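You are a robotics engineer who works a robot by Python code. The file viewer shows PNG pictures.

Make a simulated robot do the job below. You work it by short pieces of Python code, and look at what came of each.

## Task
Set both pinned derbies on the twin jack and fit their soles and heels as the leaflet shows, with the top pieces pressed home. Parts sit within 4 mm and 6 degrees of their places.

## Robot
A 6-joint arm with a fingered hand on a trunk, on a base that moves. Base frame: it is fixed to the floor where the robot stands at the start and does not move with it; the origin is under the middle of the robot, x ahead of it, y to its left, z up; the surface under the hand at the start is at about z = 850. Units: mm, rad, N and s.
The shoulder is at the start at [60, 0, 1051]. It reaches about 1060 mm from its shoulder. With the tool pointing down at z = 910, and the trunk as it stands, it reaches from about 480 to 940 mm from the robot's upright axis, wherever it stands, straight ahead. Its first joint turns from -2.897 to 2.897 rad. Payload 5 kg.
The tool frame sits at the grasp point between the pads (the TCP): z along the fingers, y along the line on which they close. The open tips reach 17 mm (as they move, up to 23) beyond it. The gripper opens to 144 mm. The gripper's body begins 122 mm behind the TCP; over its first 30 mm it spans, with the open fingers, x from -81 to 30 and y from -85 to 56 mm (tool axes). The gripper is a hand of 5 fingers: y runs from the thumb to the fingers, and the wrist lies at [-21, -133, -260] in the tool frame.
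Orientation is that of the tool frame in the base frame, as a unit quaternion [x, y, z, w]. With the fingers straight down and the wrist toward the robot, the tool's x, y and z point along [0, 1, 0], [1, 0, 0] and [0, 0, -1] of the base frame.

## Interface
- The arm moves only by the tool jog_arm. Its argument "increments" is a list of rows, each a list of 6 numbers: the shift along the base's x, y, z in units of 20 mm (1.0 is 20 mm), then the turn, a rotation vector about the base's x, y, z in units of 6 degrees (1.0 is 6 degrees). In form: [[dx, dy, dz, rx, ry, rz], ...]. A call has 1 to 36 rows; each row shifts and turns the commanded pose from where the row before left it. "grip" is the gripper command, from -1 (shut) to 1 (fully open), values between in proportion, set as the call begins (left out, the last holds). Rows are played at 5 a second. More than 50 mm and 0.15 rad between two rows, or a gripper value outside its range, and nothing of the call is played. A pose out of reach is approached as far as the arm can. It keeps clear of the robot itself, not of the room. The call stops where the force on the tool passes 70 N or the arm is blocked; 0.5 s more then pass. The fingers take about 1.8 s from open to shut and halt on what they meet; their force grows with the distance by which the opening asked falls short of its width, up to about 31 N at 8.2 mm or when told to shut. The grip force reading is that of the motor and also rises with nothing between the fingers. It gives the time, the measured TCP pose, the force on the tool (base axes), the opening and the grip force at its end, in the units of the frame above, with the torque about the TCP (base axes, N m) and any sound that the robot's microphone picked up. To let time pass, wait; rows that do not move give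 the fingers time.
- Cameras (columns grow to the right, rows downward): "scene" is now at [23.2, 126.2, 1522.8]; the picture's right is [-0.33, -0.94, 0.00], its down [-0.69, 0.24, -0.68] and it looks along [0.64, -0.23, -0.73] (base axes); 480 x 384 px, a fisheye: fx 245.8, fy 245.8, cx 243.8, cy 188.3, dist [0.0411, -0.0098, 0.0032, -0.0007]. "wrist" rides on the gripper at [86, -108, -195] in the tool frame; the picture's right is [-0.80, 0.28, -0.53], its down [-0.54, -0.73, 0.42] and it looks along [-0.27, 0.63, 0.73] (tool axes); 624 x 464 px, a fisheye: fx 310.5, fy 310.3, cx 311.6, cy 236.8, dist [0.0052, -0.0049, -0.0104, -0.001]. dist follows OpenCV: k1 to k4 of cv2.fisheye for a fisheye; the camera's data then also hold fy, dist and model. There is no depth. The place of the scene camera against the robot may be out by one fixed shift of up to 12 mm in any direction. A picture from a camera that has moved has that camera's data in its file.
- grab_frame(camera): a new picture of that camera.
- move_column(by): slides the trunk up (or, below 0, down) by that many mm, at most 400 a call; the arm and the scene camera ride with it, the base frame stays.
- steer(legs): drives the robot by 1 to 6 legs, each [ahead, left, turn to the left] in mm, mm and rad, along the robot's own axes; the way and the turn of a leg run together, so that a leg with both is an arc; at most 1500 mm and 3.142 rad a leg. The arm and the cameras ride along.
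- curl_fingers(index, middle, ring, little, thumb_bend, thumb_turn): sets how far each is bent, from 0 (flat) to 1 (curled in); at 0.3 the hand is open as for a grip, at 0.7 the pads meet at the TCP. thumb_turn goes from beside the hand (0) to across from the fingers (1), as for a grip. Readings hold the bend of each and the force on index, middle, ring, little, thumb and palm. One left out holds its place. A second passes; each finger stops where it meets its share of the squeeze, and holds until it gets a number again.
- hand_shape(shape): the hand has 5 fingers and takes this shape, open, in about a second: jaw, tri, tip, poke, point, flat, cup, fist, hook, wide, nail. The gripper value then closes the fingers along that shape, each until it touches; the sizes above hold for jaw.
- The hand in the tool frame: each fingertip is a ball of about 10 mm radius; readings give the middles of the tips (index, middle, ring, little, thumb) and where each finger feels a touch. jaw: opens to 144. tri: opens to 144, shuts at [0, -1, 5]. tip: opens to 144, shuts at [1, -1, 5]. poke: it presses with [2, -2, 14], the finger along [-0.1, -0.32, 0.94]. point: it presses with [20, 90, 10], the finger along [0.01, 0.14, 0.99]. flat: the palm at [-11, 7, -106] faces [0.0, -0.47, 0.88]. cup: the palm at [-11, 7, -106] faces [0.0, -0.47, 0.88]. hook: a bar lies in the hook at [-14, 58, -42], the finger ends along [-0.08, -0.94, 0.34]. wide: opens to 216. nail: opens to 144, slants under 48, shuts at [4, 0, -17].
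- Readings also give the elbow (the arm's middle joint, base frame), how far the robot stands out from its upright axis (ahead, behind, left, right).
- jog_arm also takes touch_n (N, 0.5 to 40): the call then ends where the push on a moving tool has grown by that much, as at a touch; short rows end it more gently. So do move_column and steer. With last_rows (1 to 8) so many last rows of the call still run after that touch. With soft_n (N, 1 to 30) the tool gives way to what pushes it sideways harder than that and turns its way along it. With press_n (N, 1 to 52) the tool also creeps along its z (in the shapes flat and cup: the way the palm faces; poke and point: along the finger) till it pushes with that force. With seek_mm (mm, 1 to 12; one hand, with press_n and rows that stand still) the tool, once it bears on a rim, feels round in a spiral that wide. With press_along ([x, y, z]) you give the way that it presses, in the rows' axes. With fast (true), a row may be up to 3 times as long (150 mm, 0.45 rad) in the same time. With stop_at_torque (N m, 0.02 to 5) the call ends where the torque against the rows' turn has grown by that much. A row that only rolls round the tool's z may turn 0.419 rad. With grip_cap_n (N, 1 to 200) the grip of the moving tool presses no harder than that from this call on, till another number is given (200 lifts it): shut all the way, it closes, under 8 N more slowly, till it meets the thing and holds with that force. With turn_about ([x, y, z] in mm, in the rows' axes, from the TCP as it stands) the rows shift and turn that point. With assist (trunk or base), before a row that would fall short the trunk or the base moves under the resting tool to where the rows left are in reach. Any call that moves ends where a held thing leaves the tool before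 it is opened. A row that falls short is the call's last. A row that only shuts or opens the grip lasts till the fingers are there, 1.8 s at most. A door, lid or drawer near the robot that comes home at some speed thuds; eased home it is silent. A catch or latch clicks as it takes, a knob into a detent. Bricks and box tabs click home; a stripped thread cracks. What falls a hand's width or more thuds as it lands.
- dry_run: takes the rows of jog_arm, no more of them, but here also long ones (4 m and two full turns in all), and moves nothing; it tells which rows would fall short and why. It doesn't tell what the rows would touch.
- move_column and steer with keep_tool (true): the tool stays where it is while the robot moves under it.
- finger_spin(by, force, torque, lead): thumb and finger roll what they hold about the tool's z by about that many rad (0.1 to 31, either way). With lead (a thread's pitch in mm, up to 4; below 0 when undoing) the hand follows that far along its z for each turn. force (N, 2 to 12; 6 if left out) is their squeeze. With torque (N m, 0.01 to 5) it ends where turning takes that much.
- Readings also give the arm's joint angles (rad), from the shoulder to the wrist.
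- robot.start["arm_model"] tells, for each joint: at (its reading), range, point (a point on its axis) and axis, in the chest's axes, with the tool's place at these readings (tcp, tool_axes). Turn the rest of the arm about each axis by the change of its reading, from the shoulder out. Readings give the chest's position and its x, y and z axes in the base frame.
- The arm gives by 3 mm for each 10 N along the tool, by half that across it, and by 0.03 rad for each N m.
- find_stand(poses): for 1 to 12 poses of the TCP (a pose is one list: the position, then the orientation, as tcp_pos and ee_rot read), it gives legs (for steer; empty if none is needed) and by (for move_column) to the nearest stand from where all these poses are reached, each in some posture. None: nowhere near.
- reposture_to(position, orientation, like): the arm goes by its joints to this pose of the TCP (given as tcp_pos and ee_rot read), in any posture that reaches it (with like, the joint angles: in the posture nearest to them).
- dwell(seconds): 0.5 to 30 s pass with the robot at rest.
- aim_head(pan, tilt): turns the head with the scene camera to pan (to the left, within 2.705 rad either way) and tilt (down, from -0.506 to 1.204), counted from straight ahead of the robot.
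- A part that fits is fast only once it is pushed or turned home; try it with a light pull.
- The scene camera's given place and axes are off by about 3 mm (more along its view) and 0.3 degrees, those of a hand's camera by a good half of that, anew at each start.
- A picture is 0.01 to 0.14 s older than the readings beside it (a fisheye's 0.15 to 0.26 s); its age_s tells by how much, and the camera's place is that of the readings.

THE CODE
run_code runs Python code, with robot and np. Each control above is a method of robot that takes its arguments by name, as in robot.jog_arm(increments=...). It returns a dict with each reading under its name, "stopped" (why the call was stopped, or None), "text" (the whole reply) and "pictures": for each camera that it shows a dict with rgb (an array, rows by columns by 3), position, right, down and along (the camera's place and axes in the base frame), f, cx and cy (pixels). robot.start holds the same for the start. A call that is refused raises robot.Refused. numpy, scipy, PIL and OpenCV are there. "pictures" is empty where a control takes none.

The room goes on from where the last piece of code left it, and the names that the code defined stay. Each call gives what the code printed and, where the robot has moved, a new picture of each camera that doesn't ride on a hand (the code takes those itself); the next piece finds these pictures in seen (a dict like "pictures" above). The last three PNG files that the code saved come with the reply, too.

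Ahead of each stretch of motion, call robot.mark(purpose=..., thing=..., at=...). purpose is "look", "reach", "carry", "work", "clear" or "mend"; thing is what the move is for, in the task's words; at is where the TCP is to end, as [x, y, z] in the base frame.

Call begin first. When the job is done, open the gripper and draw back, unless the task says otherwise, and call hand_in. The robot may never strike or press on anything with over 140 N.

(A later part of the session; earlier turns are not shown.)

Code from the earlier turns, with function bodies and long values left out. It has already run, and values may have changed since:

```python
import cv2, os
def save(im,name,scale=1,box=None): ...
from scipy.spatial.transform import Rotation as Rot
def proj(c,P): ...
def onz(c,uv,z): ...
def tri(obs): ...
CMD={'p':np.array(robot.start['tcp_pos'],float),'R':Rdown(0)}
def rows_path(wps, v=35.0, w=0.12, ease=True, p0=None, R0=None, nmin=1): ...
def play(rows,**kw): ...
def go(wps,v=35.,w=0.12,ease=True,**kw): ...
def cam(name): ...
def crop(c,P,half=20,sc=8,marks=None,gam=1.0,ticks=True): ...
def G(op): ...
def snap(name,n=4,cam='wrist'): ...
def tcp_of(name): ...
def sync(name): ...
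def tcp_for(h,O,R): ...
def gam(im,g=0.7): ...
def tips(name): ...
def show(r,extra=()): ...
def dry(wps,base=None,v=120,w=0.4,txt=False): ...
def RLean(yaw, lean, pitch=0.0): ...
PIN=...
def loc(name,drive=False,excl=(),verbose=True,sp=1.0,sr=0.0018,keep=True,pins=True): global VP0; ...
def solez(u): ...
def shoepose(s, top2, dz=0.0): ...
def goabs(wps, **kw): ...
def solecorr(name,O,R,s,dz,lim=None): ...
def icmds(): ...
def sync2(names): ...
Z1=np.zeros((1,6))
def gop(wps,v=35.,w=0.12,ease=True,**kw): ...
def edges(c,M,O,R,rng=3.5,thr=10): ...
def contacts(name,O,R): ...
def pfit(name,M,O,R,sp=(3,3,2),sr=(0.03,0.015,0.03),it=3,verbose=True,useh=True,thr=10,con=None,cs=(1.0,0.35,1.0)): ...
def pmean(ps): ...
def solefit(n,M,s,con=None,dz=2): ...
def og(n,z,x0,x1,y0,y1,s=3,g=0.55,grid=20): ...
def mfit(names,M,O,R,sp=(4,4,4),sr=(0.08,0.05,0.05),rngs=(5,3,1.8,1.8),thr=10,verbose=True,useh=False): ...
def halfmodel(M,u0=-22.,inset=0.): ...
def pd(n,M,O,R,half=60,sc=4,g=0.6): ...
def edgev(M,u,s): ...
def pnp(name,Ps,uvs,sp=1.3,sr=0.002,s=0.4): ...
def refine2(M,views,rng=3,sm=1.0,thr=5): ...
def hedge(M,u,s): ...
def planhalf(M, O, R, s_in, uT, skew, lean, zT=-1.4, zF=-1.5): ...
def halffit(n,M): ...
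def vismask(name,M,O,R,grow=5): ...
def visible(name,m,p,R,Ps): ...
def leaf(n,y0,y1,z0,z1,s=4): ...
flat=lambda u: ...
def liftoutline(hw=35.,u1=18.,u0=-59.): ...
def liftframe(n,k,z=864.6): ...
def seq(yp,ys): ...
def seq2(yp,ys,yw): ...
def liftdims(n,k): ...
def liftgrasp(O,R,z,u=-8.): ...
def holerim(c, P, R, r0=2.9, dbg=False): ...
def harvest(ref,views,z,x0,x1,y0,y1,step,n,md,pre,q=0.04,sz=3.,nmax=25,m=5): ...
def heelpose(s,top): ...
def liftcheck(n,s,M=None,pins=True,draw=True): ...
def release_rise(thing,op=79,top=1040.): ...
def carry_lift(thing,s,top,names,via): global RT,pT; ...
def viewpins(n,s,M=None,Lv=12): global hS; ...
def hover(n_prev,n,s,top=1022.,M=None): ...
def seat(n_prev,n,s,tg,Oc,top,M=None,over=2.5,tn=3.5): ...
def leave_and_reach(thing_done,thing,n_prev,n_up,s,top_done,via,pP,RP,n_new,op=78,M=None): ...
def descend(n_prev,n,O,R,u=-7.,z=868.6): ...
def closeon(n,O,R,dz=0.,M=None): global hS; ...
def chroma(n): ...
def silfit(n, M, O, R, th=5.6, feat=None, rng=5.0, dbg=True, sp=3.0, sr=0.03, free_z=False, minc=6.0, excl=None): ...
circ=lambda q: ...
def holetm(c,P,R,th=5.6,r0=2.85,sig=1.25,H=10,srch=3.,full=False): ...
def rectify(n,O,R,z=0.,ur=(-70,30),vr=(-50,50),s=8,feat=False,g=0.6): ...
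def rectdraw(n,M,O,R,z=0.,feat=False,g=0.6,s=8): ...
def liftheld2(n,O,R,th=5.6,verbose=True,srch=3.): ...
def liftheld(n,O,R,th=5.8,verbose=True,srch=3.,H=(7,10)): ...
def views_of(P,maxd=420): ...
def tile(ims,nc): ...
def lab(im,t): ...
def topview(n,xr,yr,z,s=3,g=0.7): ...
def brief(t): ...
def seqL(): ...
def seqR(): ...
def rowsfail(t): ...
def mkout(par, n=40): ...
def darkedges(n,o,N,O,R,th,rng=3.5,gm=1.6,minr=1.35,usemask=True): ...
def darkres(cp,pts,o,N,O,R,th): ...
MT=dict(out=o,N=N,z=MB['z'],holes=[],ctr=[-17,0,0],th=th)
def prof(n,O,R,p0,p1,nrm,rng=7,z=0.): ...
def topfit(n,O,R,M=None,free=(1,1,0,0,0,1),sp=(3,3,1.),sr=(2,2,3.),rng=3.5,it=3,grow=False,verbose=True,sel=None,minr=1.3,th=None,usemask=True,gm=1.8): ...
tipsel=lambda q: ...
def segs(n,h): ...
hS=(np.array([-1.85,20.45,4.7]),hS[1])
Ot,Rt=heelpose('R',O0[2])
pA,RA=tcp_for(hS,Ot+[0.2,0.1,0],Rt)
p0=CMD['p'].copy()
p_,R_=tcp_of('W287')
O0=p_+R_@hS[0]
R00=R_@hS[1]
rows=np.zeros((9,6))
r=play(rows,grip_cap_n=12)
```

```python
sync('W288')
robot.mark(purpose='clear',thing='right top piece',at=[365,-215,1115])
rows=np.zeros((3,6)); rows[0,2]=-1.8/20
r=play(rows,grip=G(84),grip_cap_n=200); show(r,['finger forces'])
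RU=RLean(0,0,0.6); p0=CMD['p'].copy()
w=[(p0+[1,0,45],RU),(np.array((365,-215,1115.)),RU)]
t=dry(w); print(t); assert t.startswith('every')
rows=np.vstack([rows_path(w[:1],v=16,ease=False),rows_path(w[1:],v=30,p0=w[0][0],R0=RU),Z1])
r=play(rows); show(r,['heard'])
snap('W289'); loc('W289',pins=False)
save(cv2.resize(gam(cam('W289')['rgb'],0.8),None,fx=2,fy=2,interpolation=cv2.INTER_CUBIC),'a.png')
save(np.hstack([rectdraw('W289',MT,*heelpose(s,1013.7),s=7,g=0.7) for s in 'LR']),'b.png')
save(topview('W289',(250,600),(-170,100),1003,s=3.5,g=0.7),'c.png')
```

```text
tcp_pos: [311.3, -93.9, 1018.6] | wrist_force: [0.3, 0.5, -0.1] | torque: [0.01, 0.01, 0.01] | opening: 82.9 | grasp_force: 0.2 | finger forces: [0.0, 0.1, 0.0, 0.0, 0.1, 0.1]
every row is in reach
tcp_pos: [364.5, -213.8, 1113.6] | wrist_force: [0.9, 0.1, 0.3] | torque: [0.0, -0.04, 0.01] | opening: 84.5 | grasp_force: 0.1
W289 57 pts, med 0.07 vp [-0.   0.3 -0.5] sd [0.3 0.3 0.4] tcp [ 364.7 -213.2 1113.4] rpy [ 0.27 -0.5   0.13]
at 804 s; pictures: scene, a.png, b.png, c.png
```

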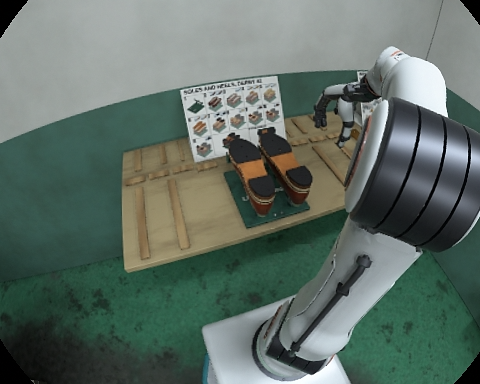

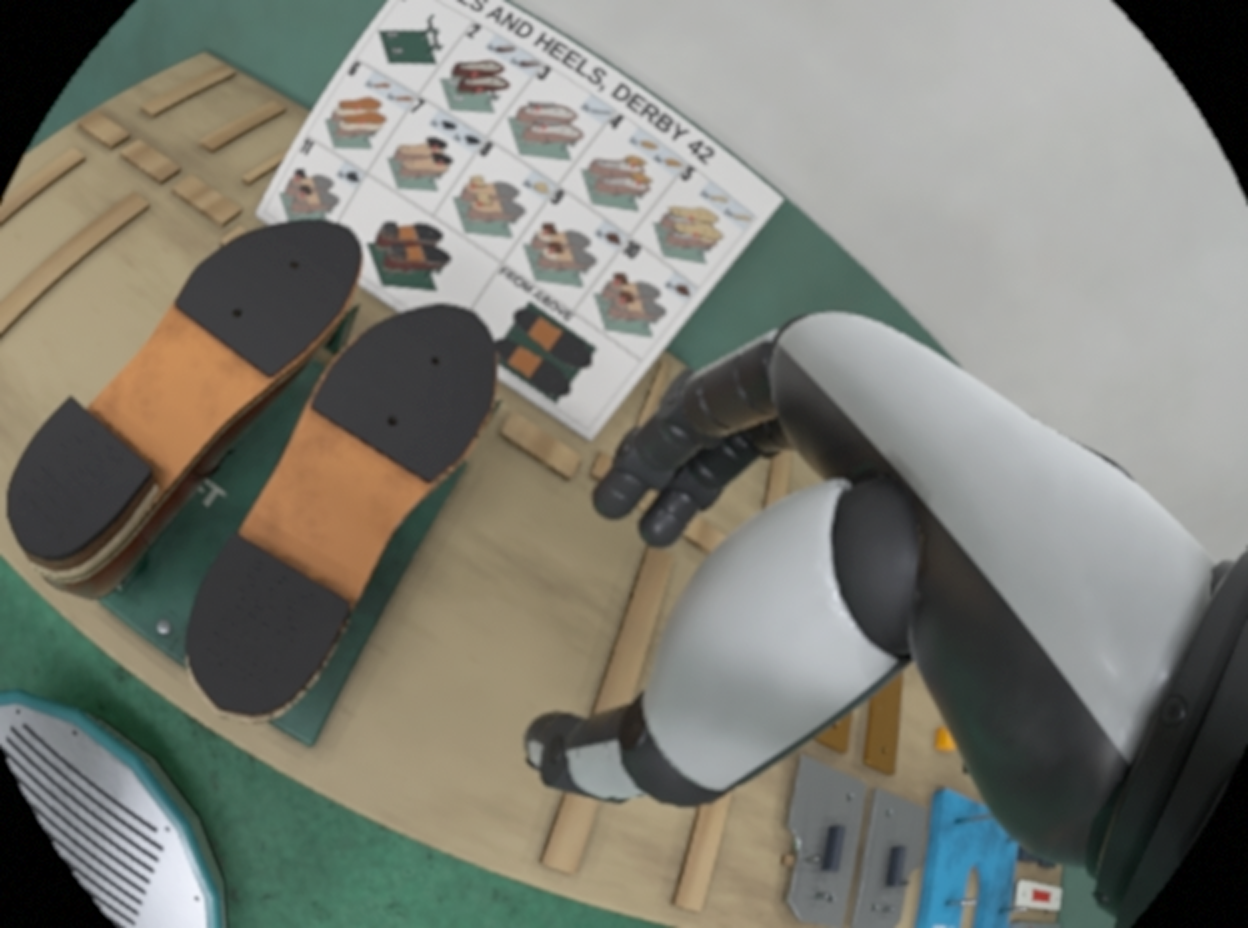

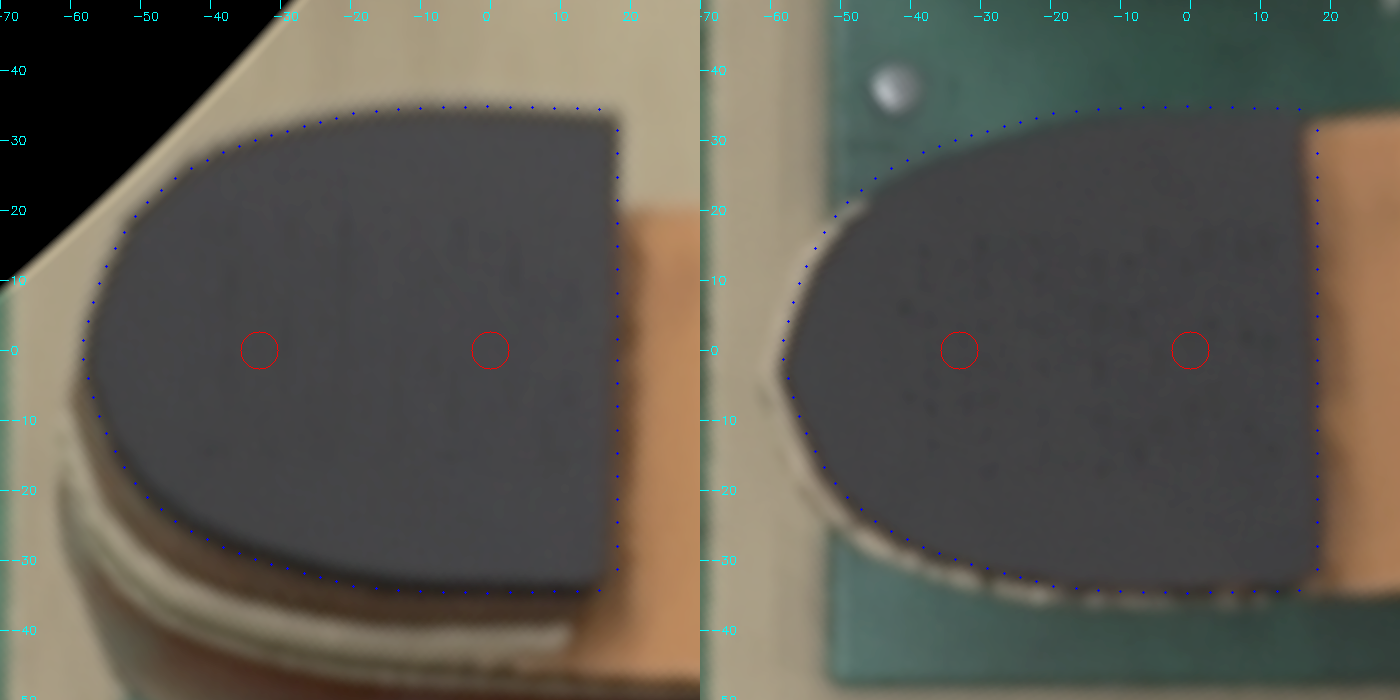

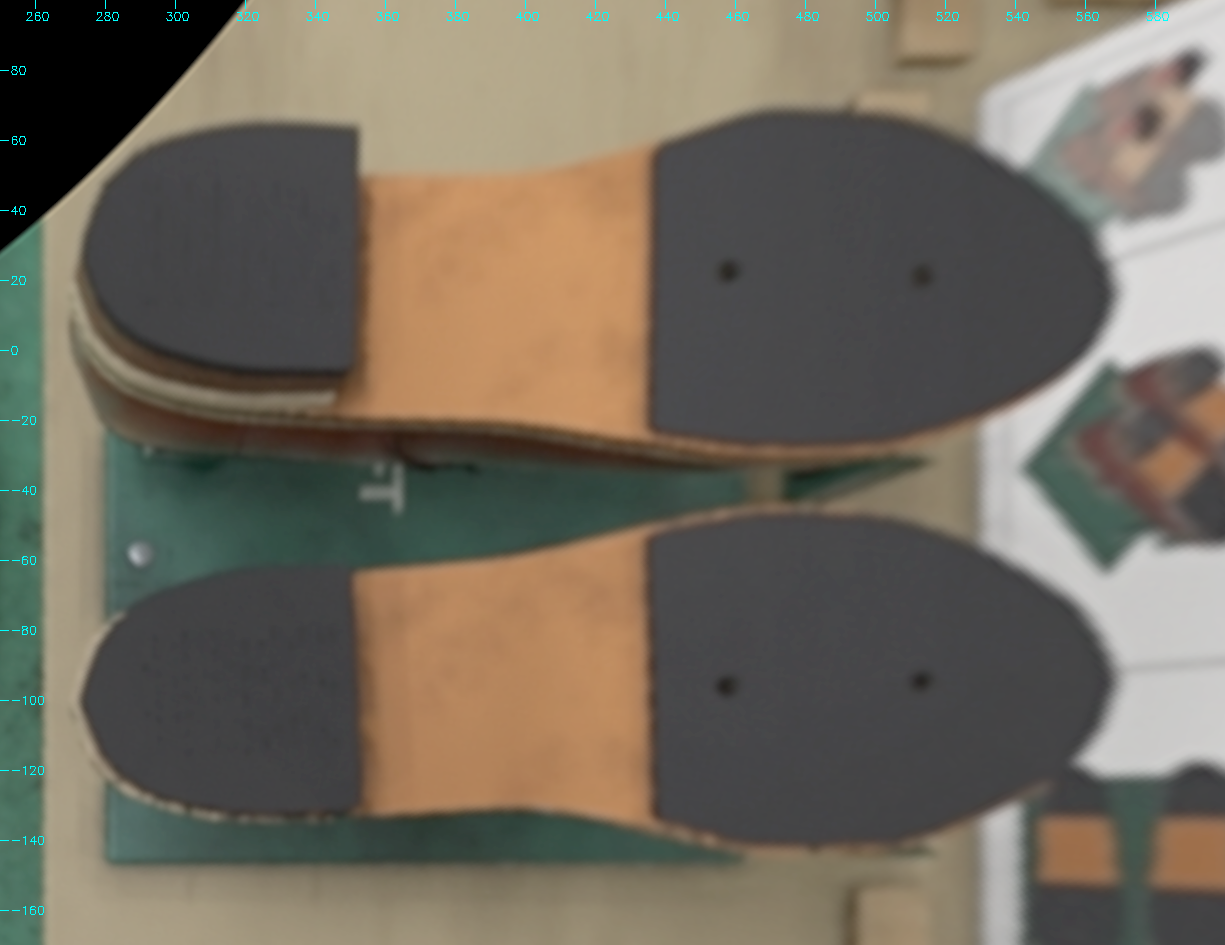

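```python
def blob(n,P,half=7):
    c=cam(n); u=proj(c,np.array(P,float)); x0,y0=int(round(u[0]))-half,int(round(u[1]))-half
    I=c['rgb'][y0:y0+2*half+1,x0:x0+2*half+1].astype(float); bg=np.median(I.reshape(-1,3),0); d=np.linalg.norm(I-bg,axis=2); d=cv2.GaussianBlur(d,(0,0),0.8); w=np.clip(d-0.5*d.max(),0,None)
    yy,xx=np.mgrid[0:2*half+1,0:2*half+1]; return np.array([x0+(w*xx).sum()/w.sum(),y0+(w*yy).sum()/w.sum()])
for nm,P,ns in (('L1',[513,22,1003],['W289','W285','W284','W270']),('L2',[457,22.5,1005],['W289','W285','W284']),('R1',[513,-95,1003],['W289','W288','W287','W286','W285','W284','W256','W232']),('R2',[457,-96,1005],['W289'])):
    print(nm,[(n,onz(cam(n),blob(n,P),P[2])[:2].round(1).tolist()) for n in ns])
for nm,P in (('L1',[513,22,1003]),('L2',[457,22.5,1005])):
    print(nm,tri([(cam(n),blob(n,P)) for n in ['W289','W285','W284']]))
for s in 'LR':
    O,R=topfit('W289',*heelpose(s,1013.7),minr=1.15)
print({k:v.round(1) for k,v in PIN.items()})
print(cam('W289')['position'])
```

```text
L1 [('W289', [513.4, 21.2]), ('W285', [515.1, 19.9]), ('W284', [513.7, 20.3]), ('W270', [513.5, 17.5])]
L2 [('W289', [456.8, 21.5]), ('W285', [457.0, 21.1]), ('W284', [456.5, 21.0])]
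R1 [('W289', [513.1, -94.4]), ('W288', [515.5, -96.2]), ('W287', [514.9, -96.5]), ('W286', [515.6, -98.8]), ('W285', [514.2, -98.1]), ('W284', [513.7, -97.9]), ('W256', [513.4, -95.9]), ('W232', [513.5, -95.9])]
R2 [('W289', [456.0, -96.2])]
L1 (array([ 510.75708045,   19.5873587 , 1006.07858128]), [array([0. , 0.1]), array([-0.1, -0.1]), array([0.1, 0.1])])
L2 (array([ 455.95073569,   20.94667093, 1005.94145872]), [array([-0. ,  0.1]), array([0., 0.]), array([ 0. , -0.2])])
W289 n 67 med 0.68 chg [1.31 1.24 0.   0.   0.   0.68] grow 0.0 O [ 332.17   24.75 1013.7 ] rpy [0.   0.   1.11]
W289 n 74 med 0.31 chg [ 0.17 -0.96  0.    0.    0.    2.77] grow 0.0 O [ 331.13  -98.19 1013.7 ] rpy [0.   0.   2.86]
{'L4': array([ 297.8,   23. , 1009.9]), 'L3': array([ 330.9,   23.3, 1009.5]), 'R3': array([ 330.9,  -98. , 1010. ]), 'R4': array([ 298. ,  -98.1, 1009.8]), 'L2': array([ 456.5,   22.6, 1001.6]), 'L2b': array([453.6,  24.8, 992.9]), 'L1': array([ 511.9,   22.3, 1000.7]), 'L1b': array([509.1,  25.3, 991.2]), 'R2': array([ 456.6,  -97.5, 1002.3]), 'R2b': array([453.4, -96. , 992.4]), 'R1': array([ 512.4,  -97.4, 1001. ]), 'R1b': array([508.6, -95.4, 991.6]), 'L3b': array([327.3,  24.6, 979.1]), 'tack': array([322.5,  24.7, 979.3])}
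[ 257.60692637 -129.88136331 1306.92867966]
at 804 s; pictures: none, as the robot has not moved
```

```python
sync('W289'); RN=RLean(90,0,0.6); pN=np.array([536.,34.5,1002.])
robot.mark(purpose='mend',thing='both derbies on the twin jack',at=pN.round(0).tolist())
w=[(np.array((500,0,1075.)),RLean(75,0,.6)),(pN+[0,0,36],RN)]
t=dry(w+[(pN,RN),(pN+[0,14,0],RN),(pN+[0,-14,0],RN)]); print(t); assert t.startswith('every')
r=gop(w,v=34,w=0.13,grip=G(120)); show(r,['fingertips'])
snap('W290'); loc('W290',pins=False); print(tips('W290')[[0,1,4]].round(1))
def fronts(n):
    return {k:onz(cam(n),blob(n,P),1006.)[:2].round(1).tolist() for k,P in (('L1',[511,21,1006]),('L2',[456,21.5,1006]),('R1',[511,-96,1006]),('R2',[456,-97,1006]))}
print(fronts('W290'),fronts('W289'))
save(cv2.resize(gam(cam('W290')['rgb'],0.8),None,fx=2,fy=2,interpolation=cv2.INTER_CUBIC),'a.png')
save(topview('W290',(430,600),(-160,80),998,s=4,g=0.7),'c.png')
```

```text
every row is in reach
tcp_pos: [537.2, 33.2, 1039.4] | wrist_force: [-1.0, 0.9, 0.5] | torque: [-0.02, 0.01, -0.02] | opening: 122.2 | grasp_force: 0.2 | fingertips: [[12.3, 69.6, 6.4], [-12.3, 69.9, 5.9], [-36.4, -10.6, -79.3], [-52.1, -12.4, -88.2], [0.1, -72.3, 5.4]]
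W290 13 pts, med 0.31 vp [-2.4  0.3 -0.2] sd [0.4 0.2 0.2] tcp [ 534.4   33.3 1038.9] rpy [-0.34 -0.83 90.05] 
[[ 522.1  103.  1033.4]
 [ 546.7  103.3 1034.1]
 [ 534.4  -38.9 1032.4]]
{'L1': [509.7, 18.9], 'L2': [454.5, 20.1], 'R1': [509.7, -95.1], 'R2': [454.7, -96.5]} {'L1': [510.9, 19.7], 'L2': [456.1, 21.0], 'R1': [510.5, -94.8], 'R2': [455.4, -96.3]}
at 808 s; pictures: scene, a.png, c.png
```

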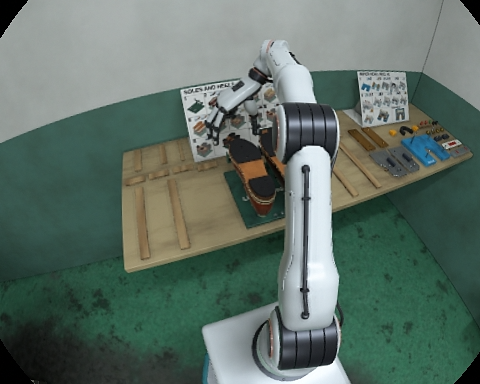

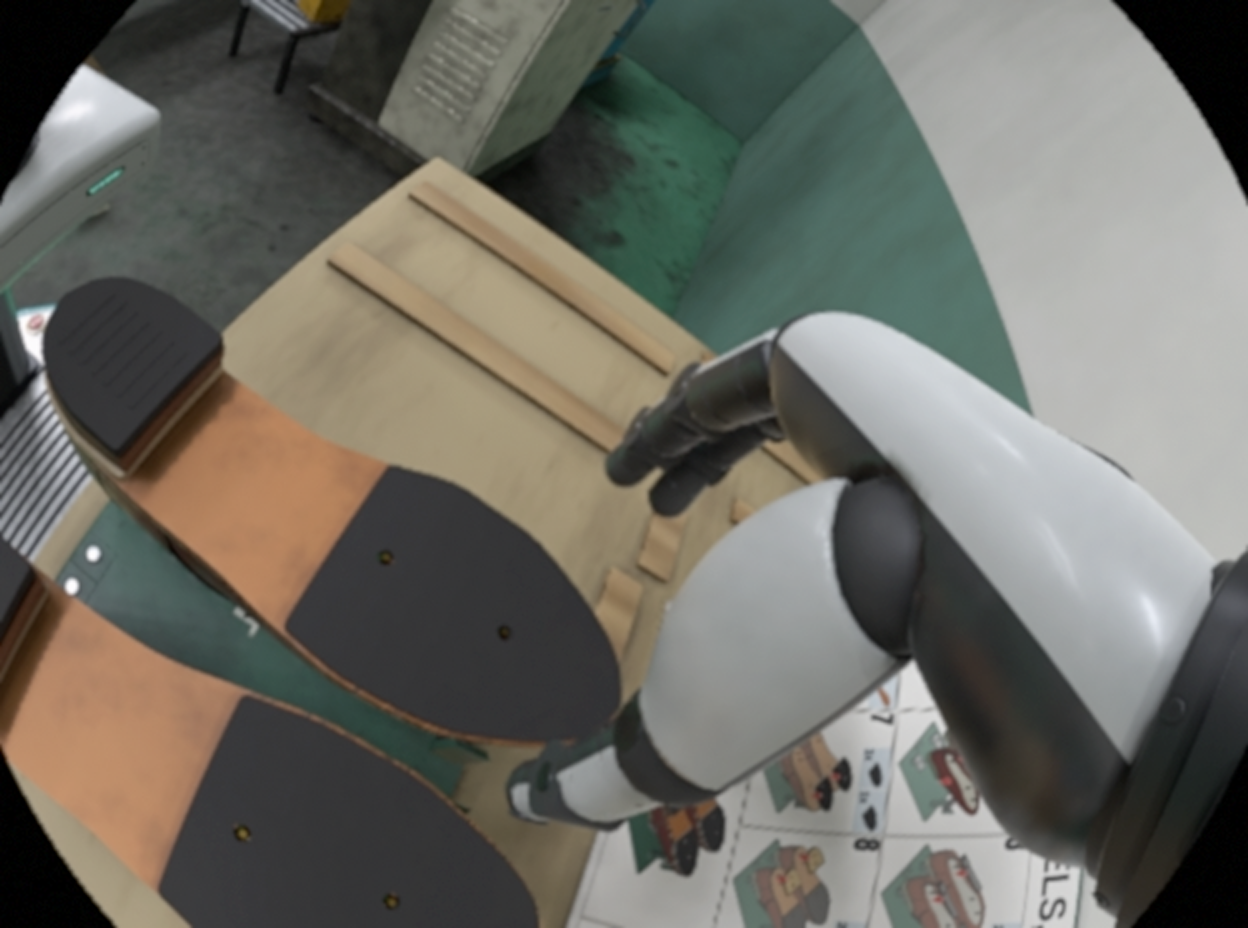

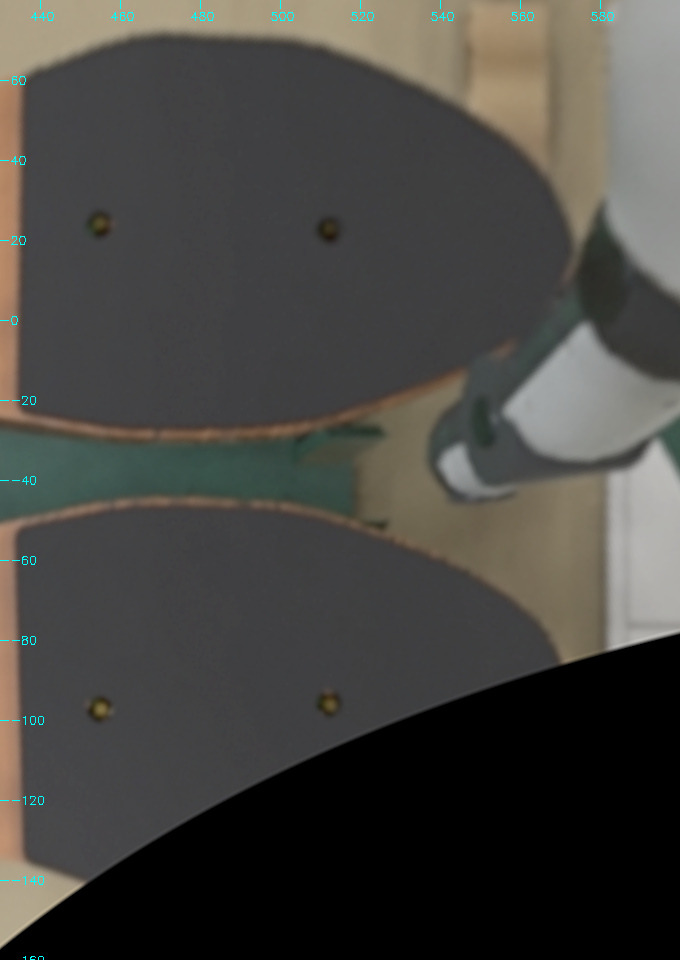

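```python
sync('W290'); p0=CMD['p'].copy(); th_=tips('W290')[4]
d1=np.array([536,-36.5,998.])-th_; d2=np.array([536,-26.0,998.])-th_
r=go([(p0+d1+[0,0,22],RN),(p0+d1,RN)],v=5,ease=False,touch_n=2.5); show(r,['touch'])
assert not r['stopped']
r=gop([(p0+d2,RN)],v=1.8,ease=False,touch_n=5); show(r,['finger forces','touch'])
snap('W291'); loc('W291',pins=False); print(tips('W291')[[0,1,4]].round(1)); print(fronts('W291'))
save(cv2.resize(gam(cam('W291')['rgb'],0.8),None,fx=2,fy=2,interpolation=cv2.INTER_CUBIC),'a.png')
```

```text
tcp_pos: [538.4, 35.3, 1004.1] | wrist_force: [1.2, -0.4, -0.3] | torque: [0.02, 0.02, 0.03] | opening: 122.2 | grasp_force: 0.1
tcp_pos: [538.1, 47.5, 1005.1] | wrist_force: [-0.9, 0.2, -0.1] | torque: [0.02, -0.02, 0.0] | opening: 121.3 | grasp_force: 0.1 | finger forces: [0.0, 0.1, 0.1, 0.0, 0.3, 0.1] | touch: [None, None, None, None, [3.9, -63.1, 5.3]]
W291 12 pts, med 0.24 vp [-0.6 -1.9 -0.5] sd [0.3 0.1 0.1] tcp [ 538.2   44.3 1003.9] rpy [-6.000e-02 -4.200e-01  9.014e+01] 
[[525.7 113.9 998. ]
 [550.3 114.2 998.6]
 [538.3 -26.7 998.9]]
numpy/_core/fromnumeric.py:3860: RuntimeWarning: Mean of empty slice.
  return _methods._mean(a, axis=axis, dtype=dtype,
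numpy/_core/_methods.py:136: RuntimeWarning: invalid value encountered in divide
  ret = um.true_divide(
Traceback (most recent call last):
  File "code438", line 6, in <module>
    snap('W291'); loc('W291',pins=False); print(tips('W291')[[0,1,4]].round(1)); print(fronts('W291'))
                                                                                       ~~~~~~^^^^^^^^
  File "code437", line 8, in fronts
    return {k:onz(cam(n),blob(n,P),1006.)[:2].round(1).tolist() for k,P in (('L1',[511,21,1006]),('L2',[456,21.5,1006]),('R1',[511,-96,1006]),('R2',[456,-97,1006]))}
                         ~~~~^^^^^
  File "code436", line 3, in blob
    I=c['rgb'][y0:y0+2*half+1,x0:x0+2*half+1].astype(float); bg=np.median(I.reshape(-1,3),0); d=np.linalg.norm(I-bg,axis=2); d=cv2.GaussianBlur(d,(0,0),0.8); w=np.clip(d-0.5*d.max(),0,None)
                                                                                                                               ~~~~~~~~~~~~~~~~^^^^^^^^^^^^^
cv2.error: OpenCV(4.12.0) /io/opencv/modules/imgproc/src/smooth.dispatch.cpp:618: error: (-215:Assertion failed) !_src.empty() in function 'GaussianBlur'
at 811 s; pictures: scene
```

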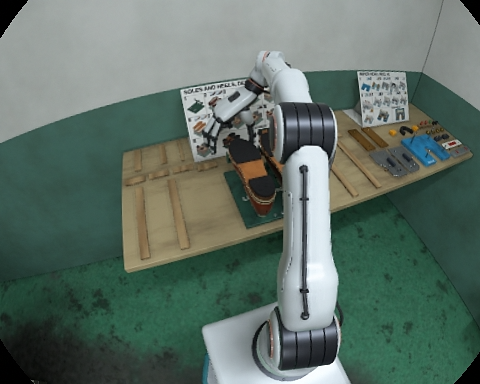

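```python
def fronts(n):
    out={}
    for k,P in (('L1',[511,21,1006]),('L2',[456,21.5,1006]),('R1',[511,-96,1006]),('R2',[456,-97,1006]),('rivL',[304.5,-25.8,863.5]),('rivR',[304.5,-49.7,863.5])):
        u=proj(cam(n),np.array(P,float))
        if 8<u[0]<615 and 8<u[1]<455: out[k]=onz(cam(n),blob(n,P,7 if P[2]>900 else 6),P[2])[:2].round(1).tolist()
    return out
for n in ('W289','W290','W291'): print(n,fronts(n))
save(cv2.resize(gam(cam('W291')['rgb'],0.8),None,fx=2,fy=2,interpolation=cv2.INTER_CUBIC),'a.png')
```

```text
W289 {'L1': [510.9, 19.7], 'L2': [456.1, 21.0], 'R1': [510.5, -94.8], 'R2': [455.4, -96.3], 'rivL': [303.1, -25.7], 'rivR': [295.4, -48.9]}
W290 {'L1': [509.7, 18.9], 'L2': [454.5, 20.1], 'R1': [509.7, -95.1], 'R2': [454.7, -96.5], 'rivL': [304.8, -25.4], 'rivR': [304.9, -49.3]}
W291 {'L1': [511.1, 21.2], 'L2': [456.4, 22.1], 'R2': [456.4, -96.3], 'rivL': [304.3, -25.5], 'rivR': [304.3, -49.5]}
at 811 s; pictures: a.png
```

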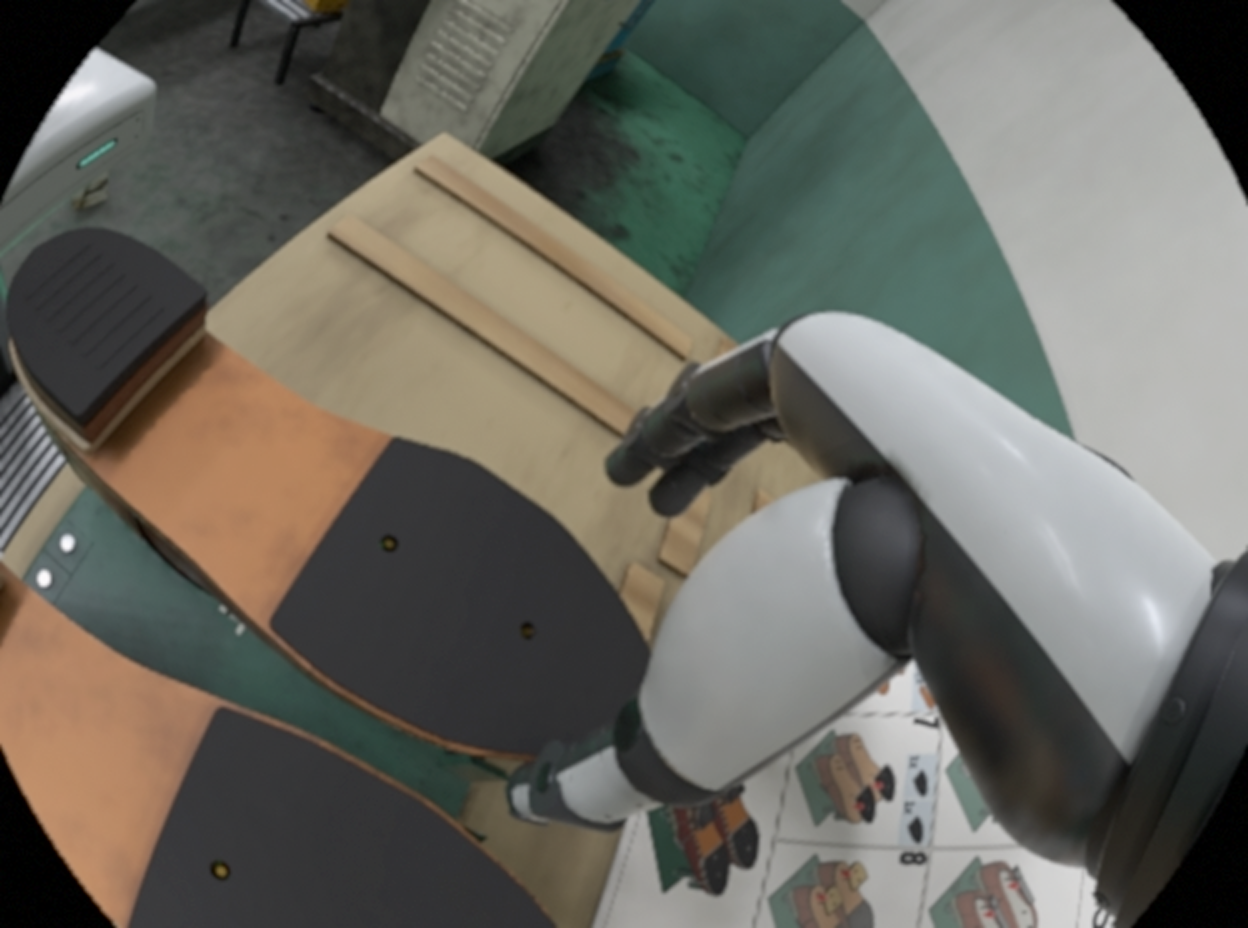

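```python
sync('W291'); p0=CMD['p'].copy(); th_=tips('W291')[4]
d1=np.array([537.5,-40.,998.7])-th_; d2=np.array([537.5,-48.8,998.7])-th_
rows=np.vstack([rows_path([(p0+d1,RN)],v=4.5,ease=False),rows_path([(p0+d2,RN)],v=1.8,ease=False,p0=p0+d1,R0=RN),Z1])
r=play(rows,touch_n=4.5); show(r,['finger forces','touch'])
snap('W292'); loc('W292',pins=False); print(tips('W292')[[0,1,4]].round(1)); print(fronts('W292'))
save(cv2.resize(gam(cam('W292')['rgb'],0.8),None,fx=2,fy=2,interpolation=cv2.INTER_CUBIC),'a.png')
```

```text
tcp_pos: [539.2, 23.6, 1004.6] | wrist_force: [0.8, 0.4, -0.1] | torque: [0.01, 0.0, 0.06] | opening: 119.7 | grasp_force: 0.1 | finger forces: [0.0, 0.1, 0.1, 0.1, 0.7, 0.0] | touch: [None, None, None, None, [4.3, -83.2, 4.3]]
W292 11 pts, med 0.17 vp [-0.9  0.4 -0.6] sd [0.3 0.1 0.2] tcp [ 538.4   24.2 1003.8] rpy [-0.16 -0.53 90.18] 
[[525.9  93.8 998. ]
 [550.5  94.1 998.6]
 [538.1 -47.7 999.8]]
{'L1': [511.4, 21.5], 'L2': [456.3, 22.7], 'R1': [511.6, -97.1], 'R2': [456.7, -97.2], 'rivL': [305.2, -25.1], 'rivR': [304.7, -45.3]}
at 814 s; pictures: scene, a.png
```

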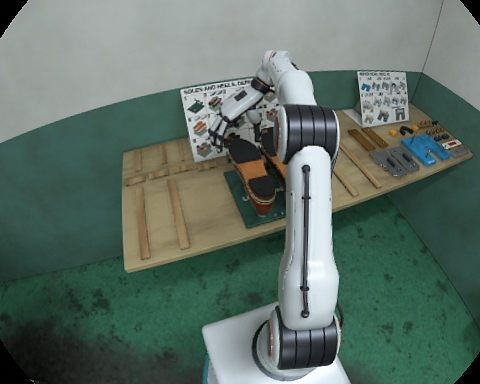

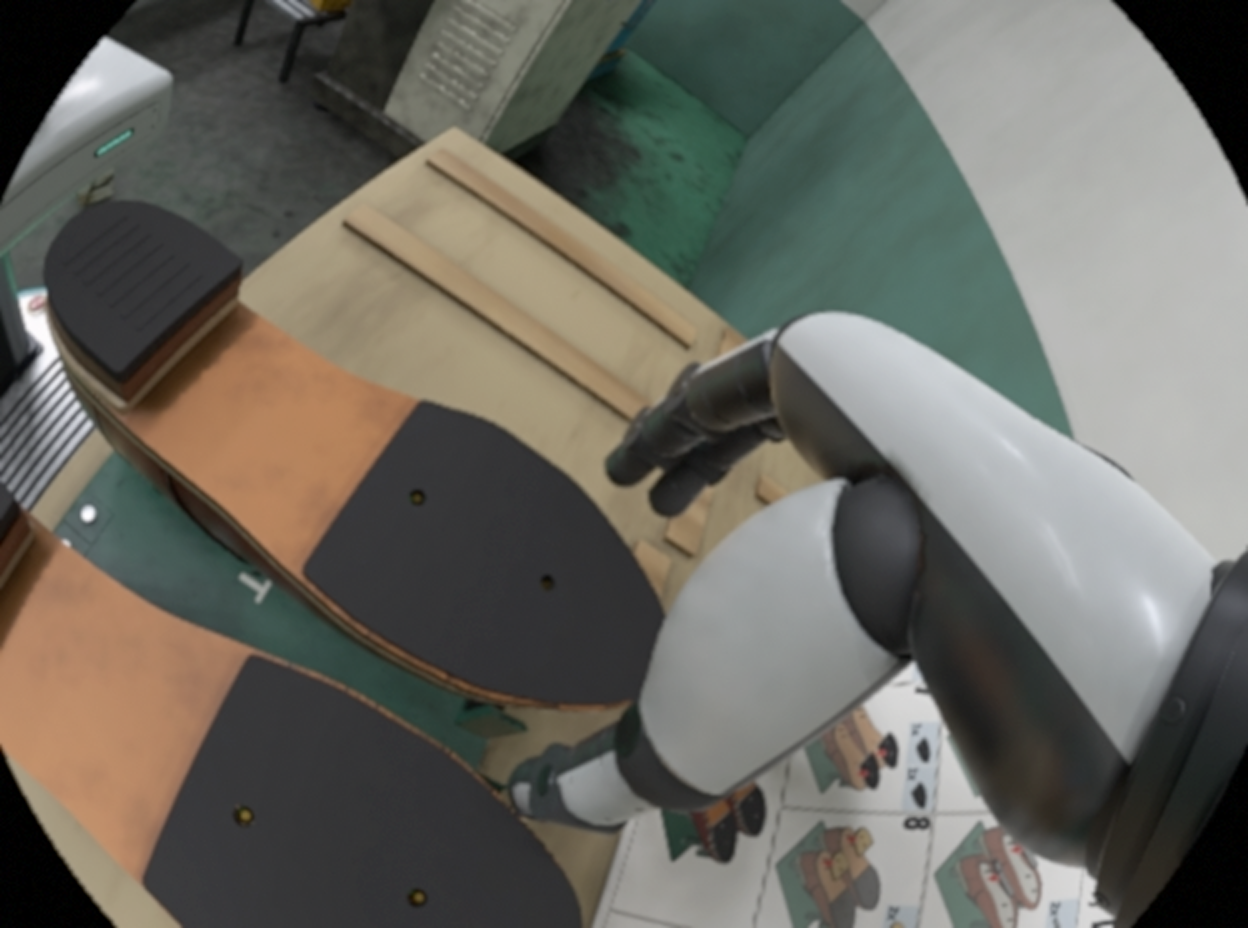

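```python
sync('W292'); p0=CMD['p'].copy()
robot.mark(purpose='clear',thing='both derbies on the twin jack',at=[515,25,1135])
w=[(p0+[1,8,3],RN),(p0+[1,9,40],RN)]; w2=[(np.array((515,25,1135.)),RN)]
t=dry(w+w2); print(t); assert t.startswith('every')
rows=np.vstack([rows_path(w[:1],v=5,ease=False),rows_path(w[1:],v=14,ease=False,p0=w[0][0],R0=RN),rows_path(w2,v=28,p0=w[1][0],R0=RN),Z1])
r=play(rows); show(r,['heard','finger forces'])
snap('W293'); loc('W293',pins=False); print(fronts('W293'))
for s in 'LR': topfit('W293',*heelpose(s,1013.7),minr=1.15)
save(cv2.resize(gam(cam('W293')['rgb'],0.8),None,fx=2,fy=2,interpolation=cv2.INTER_CUBIC),'a.png')
save(np.hstack([rectdraw('W293',MT,*heelpose(s,1013.7),s=7,g=0.7) for s in 'LR']),'b.png')
c=robot.grab_frame(camera='scene')['pictures']['scene']; save(cv2.resize(c['rgb'][40:290,80:480],None,fx=3,fy=3,interpolation=cv2.INTER_CUBIC),'c.png')
```

```text
every row is in reach
tcp_pos: [514.3, 26.1, 1135.4] | wrist_force: [0.9, -0.2, -0.4] | torque: [-0.01, 0.01, 0.0] | opening: 120.0 | grasp_force: 0.1 | finger forces: [0.1, 0.0, 0.1, 0.0, 0.0, 0.0]
W293 15 pts, med 0.25 vp [ 0.2 -0.4  1.2] sd [0.4 0.2 0.2] tcp [ 514.4   24.2 1137. ] rpy [ 0.3  -0.48 89.62] 
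{'L1': [511.5, 21.5], 'L2': [456.6, 22.6], 'R1': [511.3, -98.6], 'R2': [455.9, -98.9], 'rivL': [304.1, -25.6], 'rivR': [304.1, -49.4]}
W293 n 86 med 0.67 chg [ 0.02  1.05  0.    0.    0.   -2.59] grow 0.0 O [ 330.87   23.58 1013.7 ] rpy [ 0.    0.   -2.16]
W293 n 64 med 0.36 chg [0.37 0.49 0.   0.   0.   0.16] grow 0.0 O [ 331.34  -97.51 1013.7 ] rpy [0.   0.   0.25]
at 816 s; pictures: scene, a.png, b.png, c.png
```

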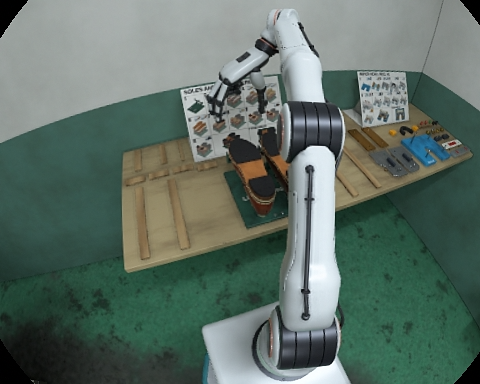

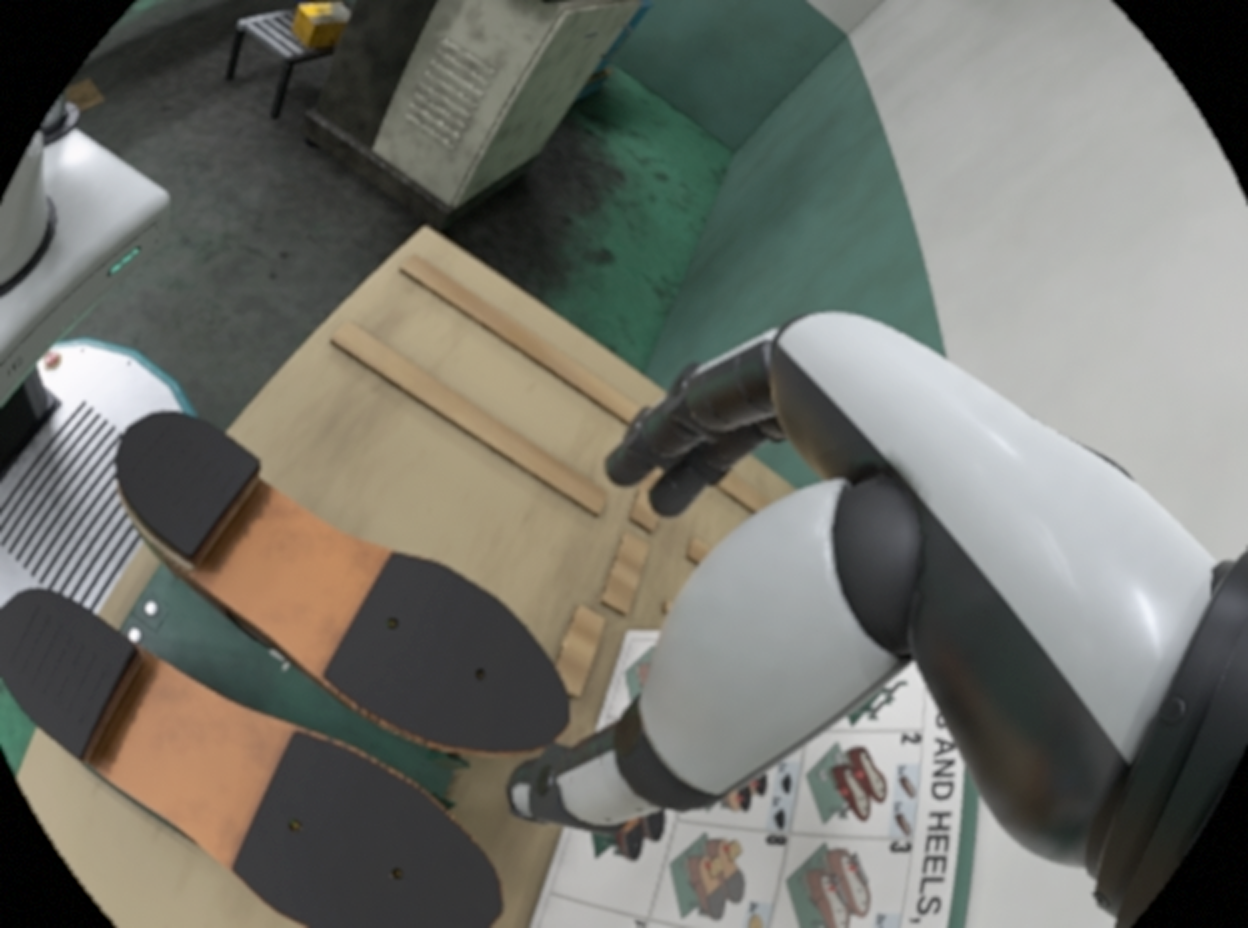

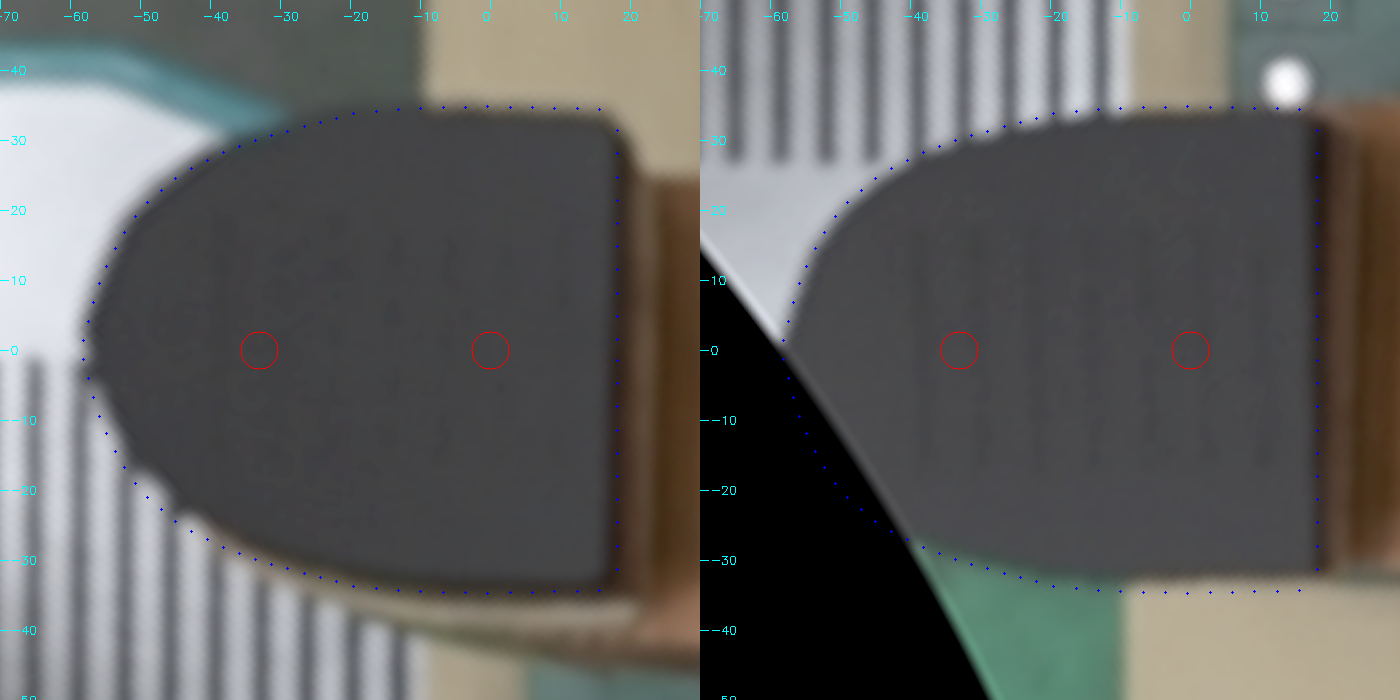

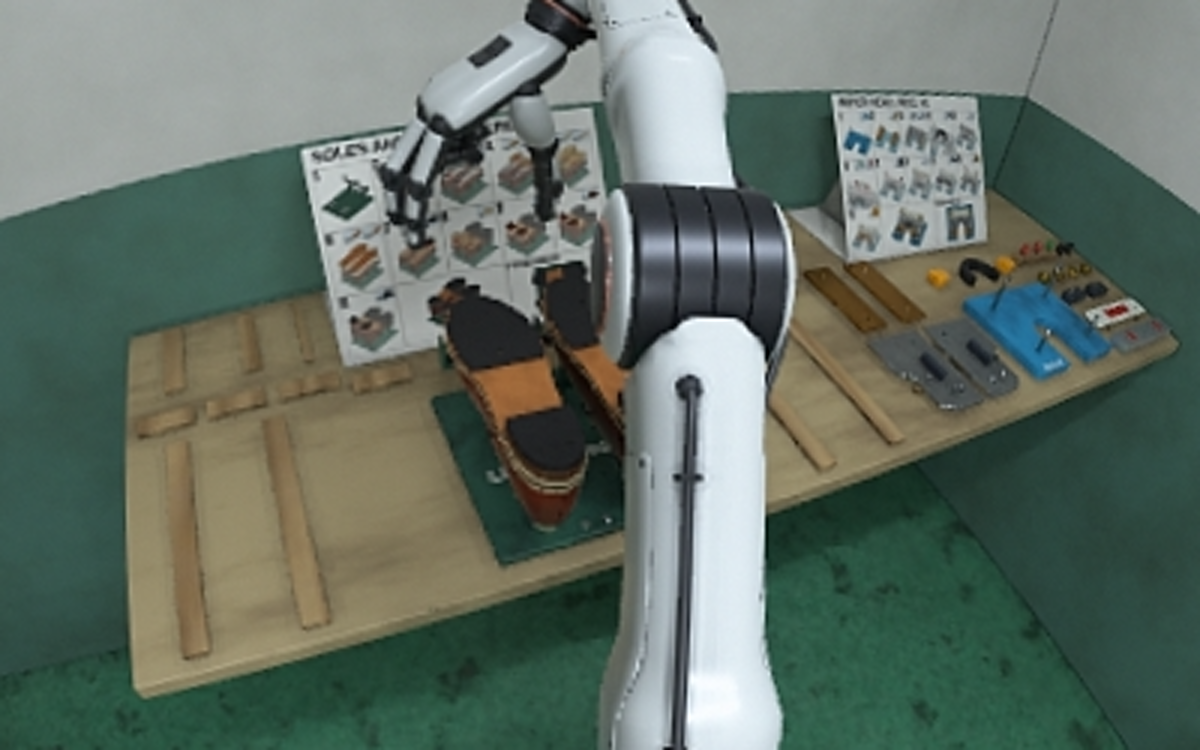

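Request:
hand_in()

```text
Handed in.
```

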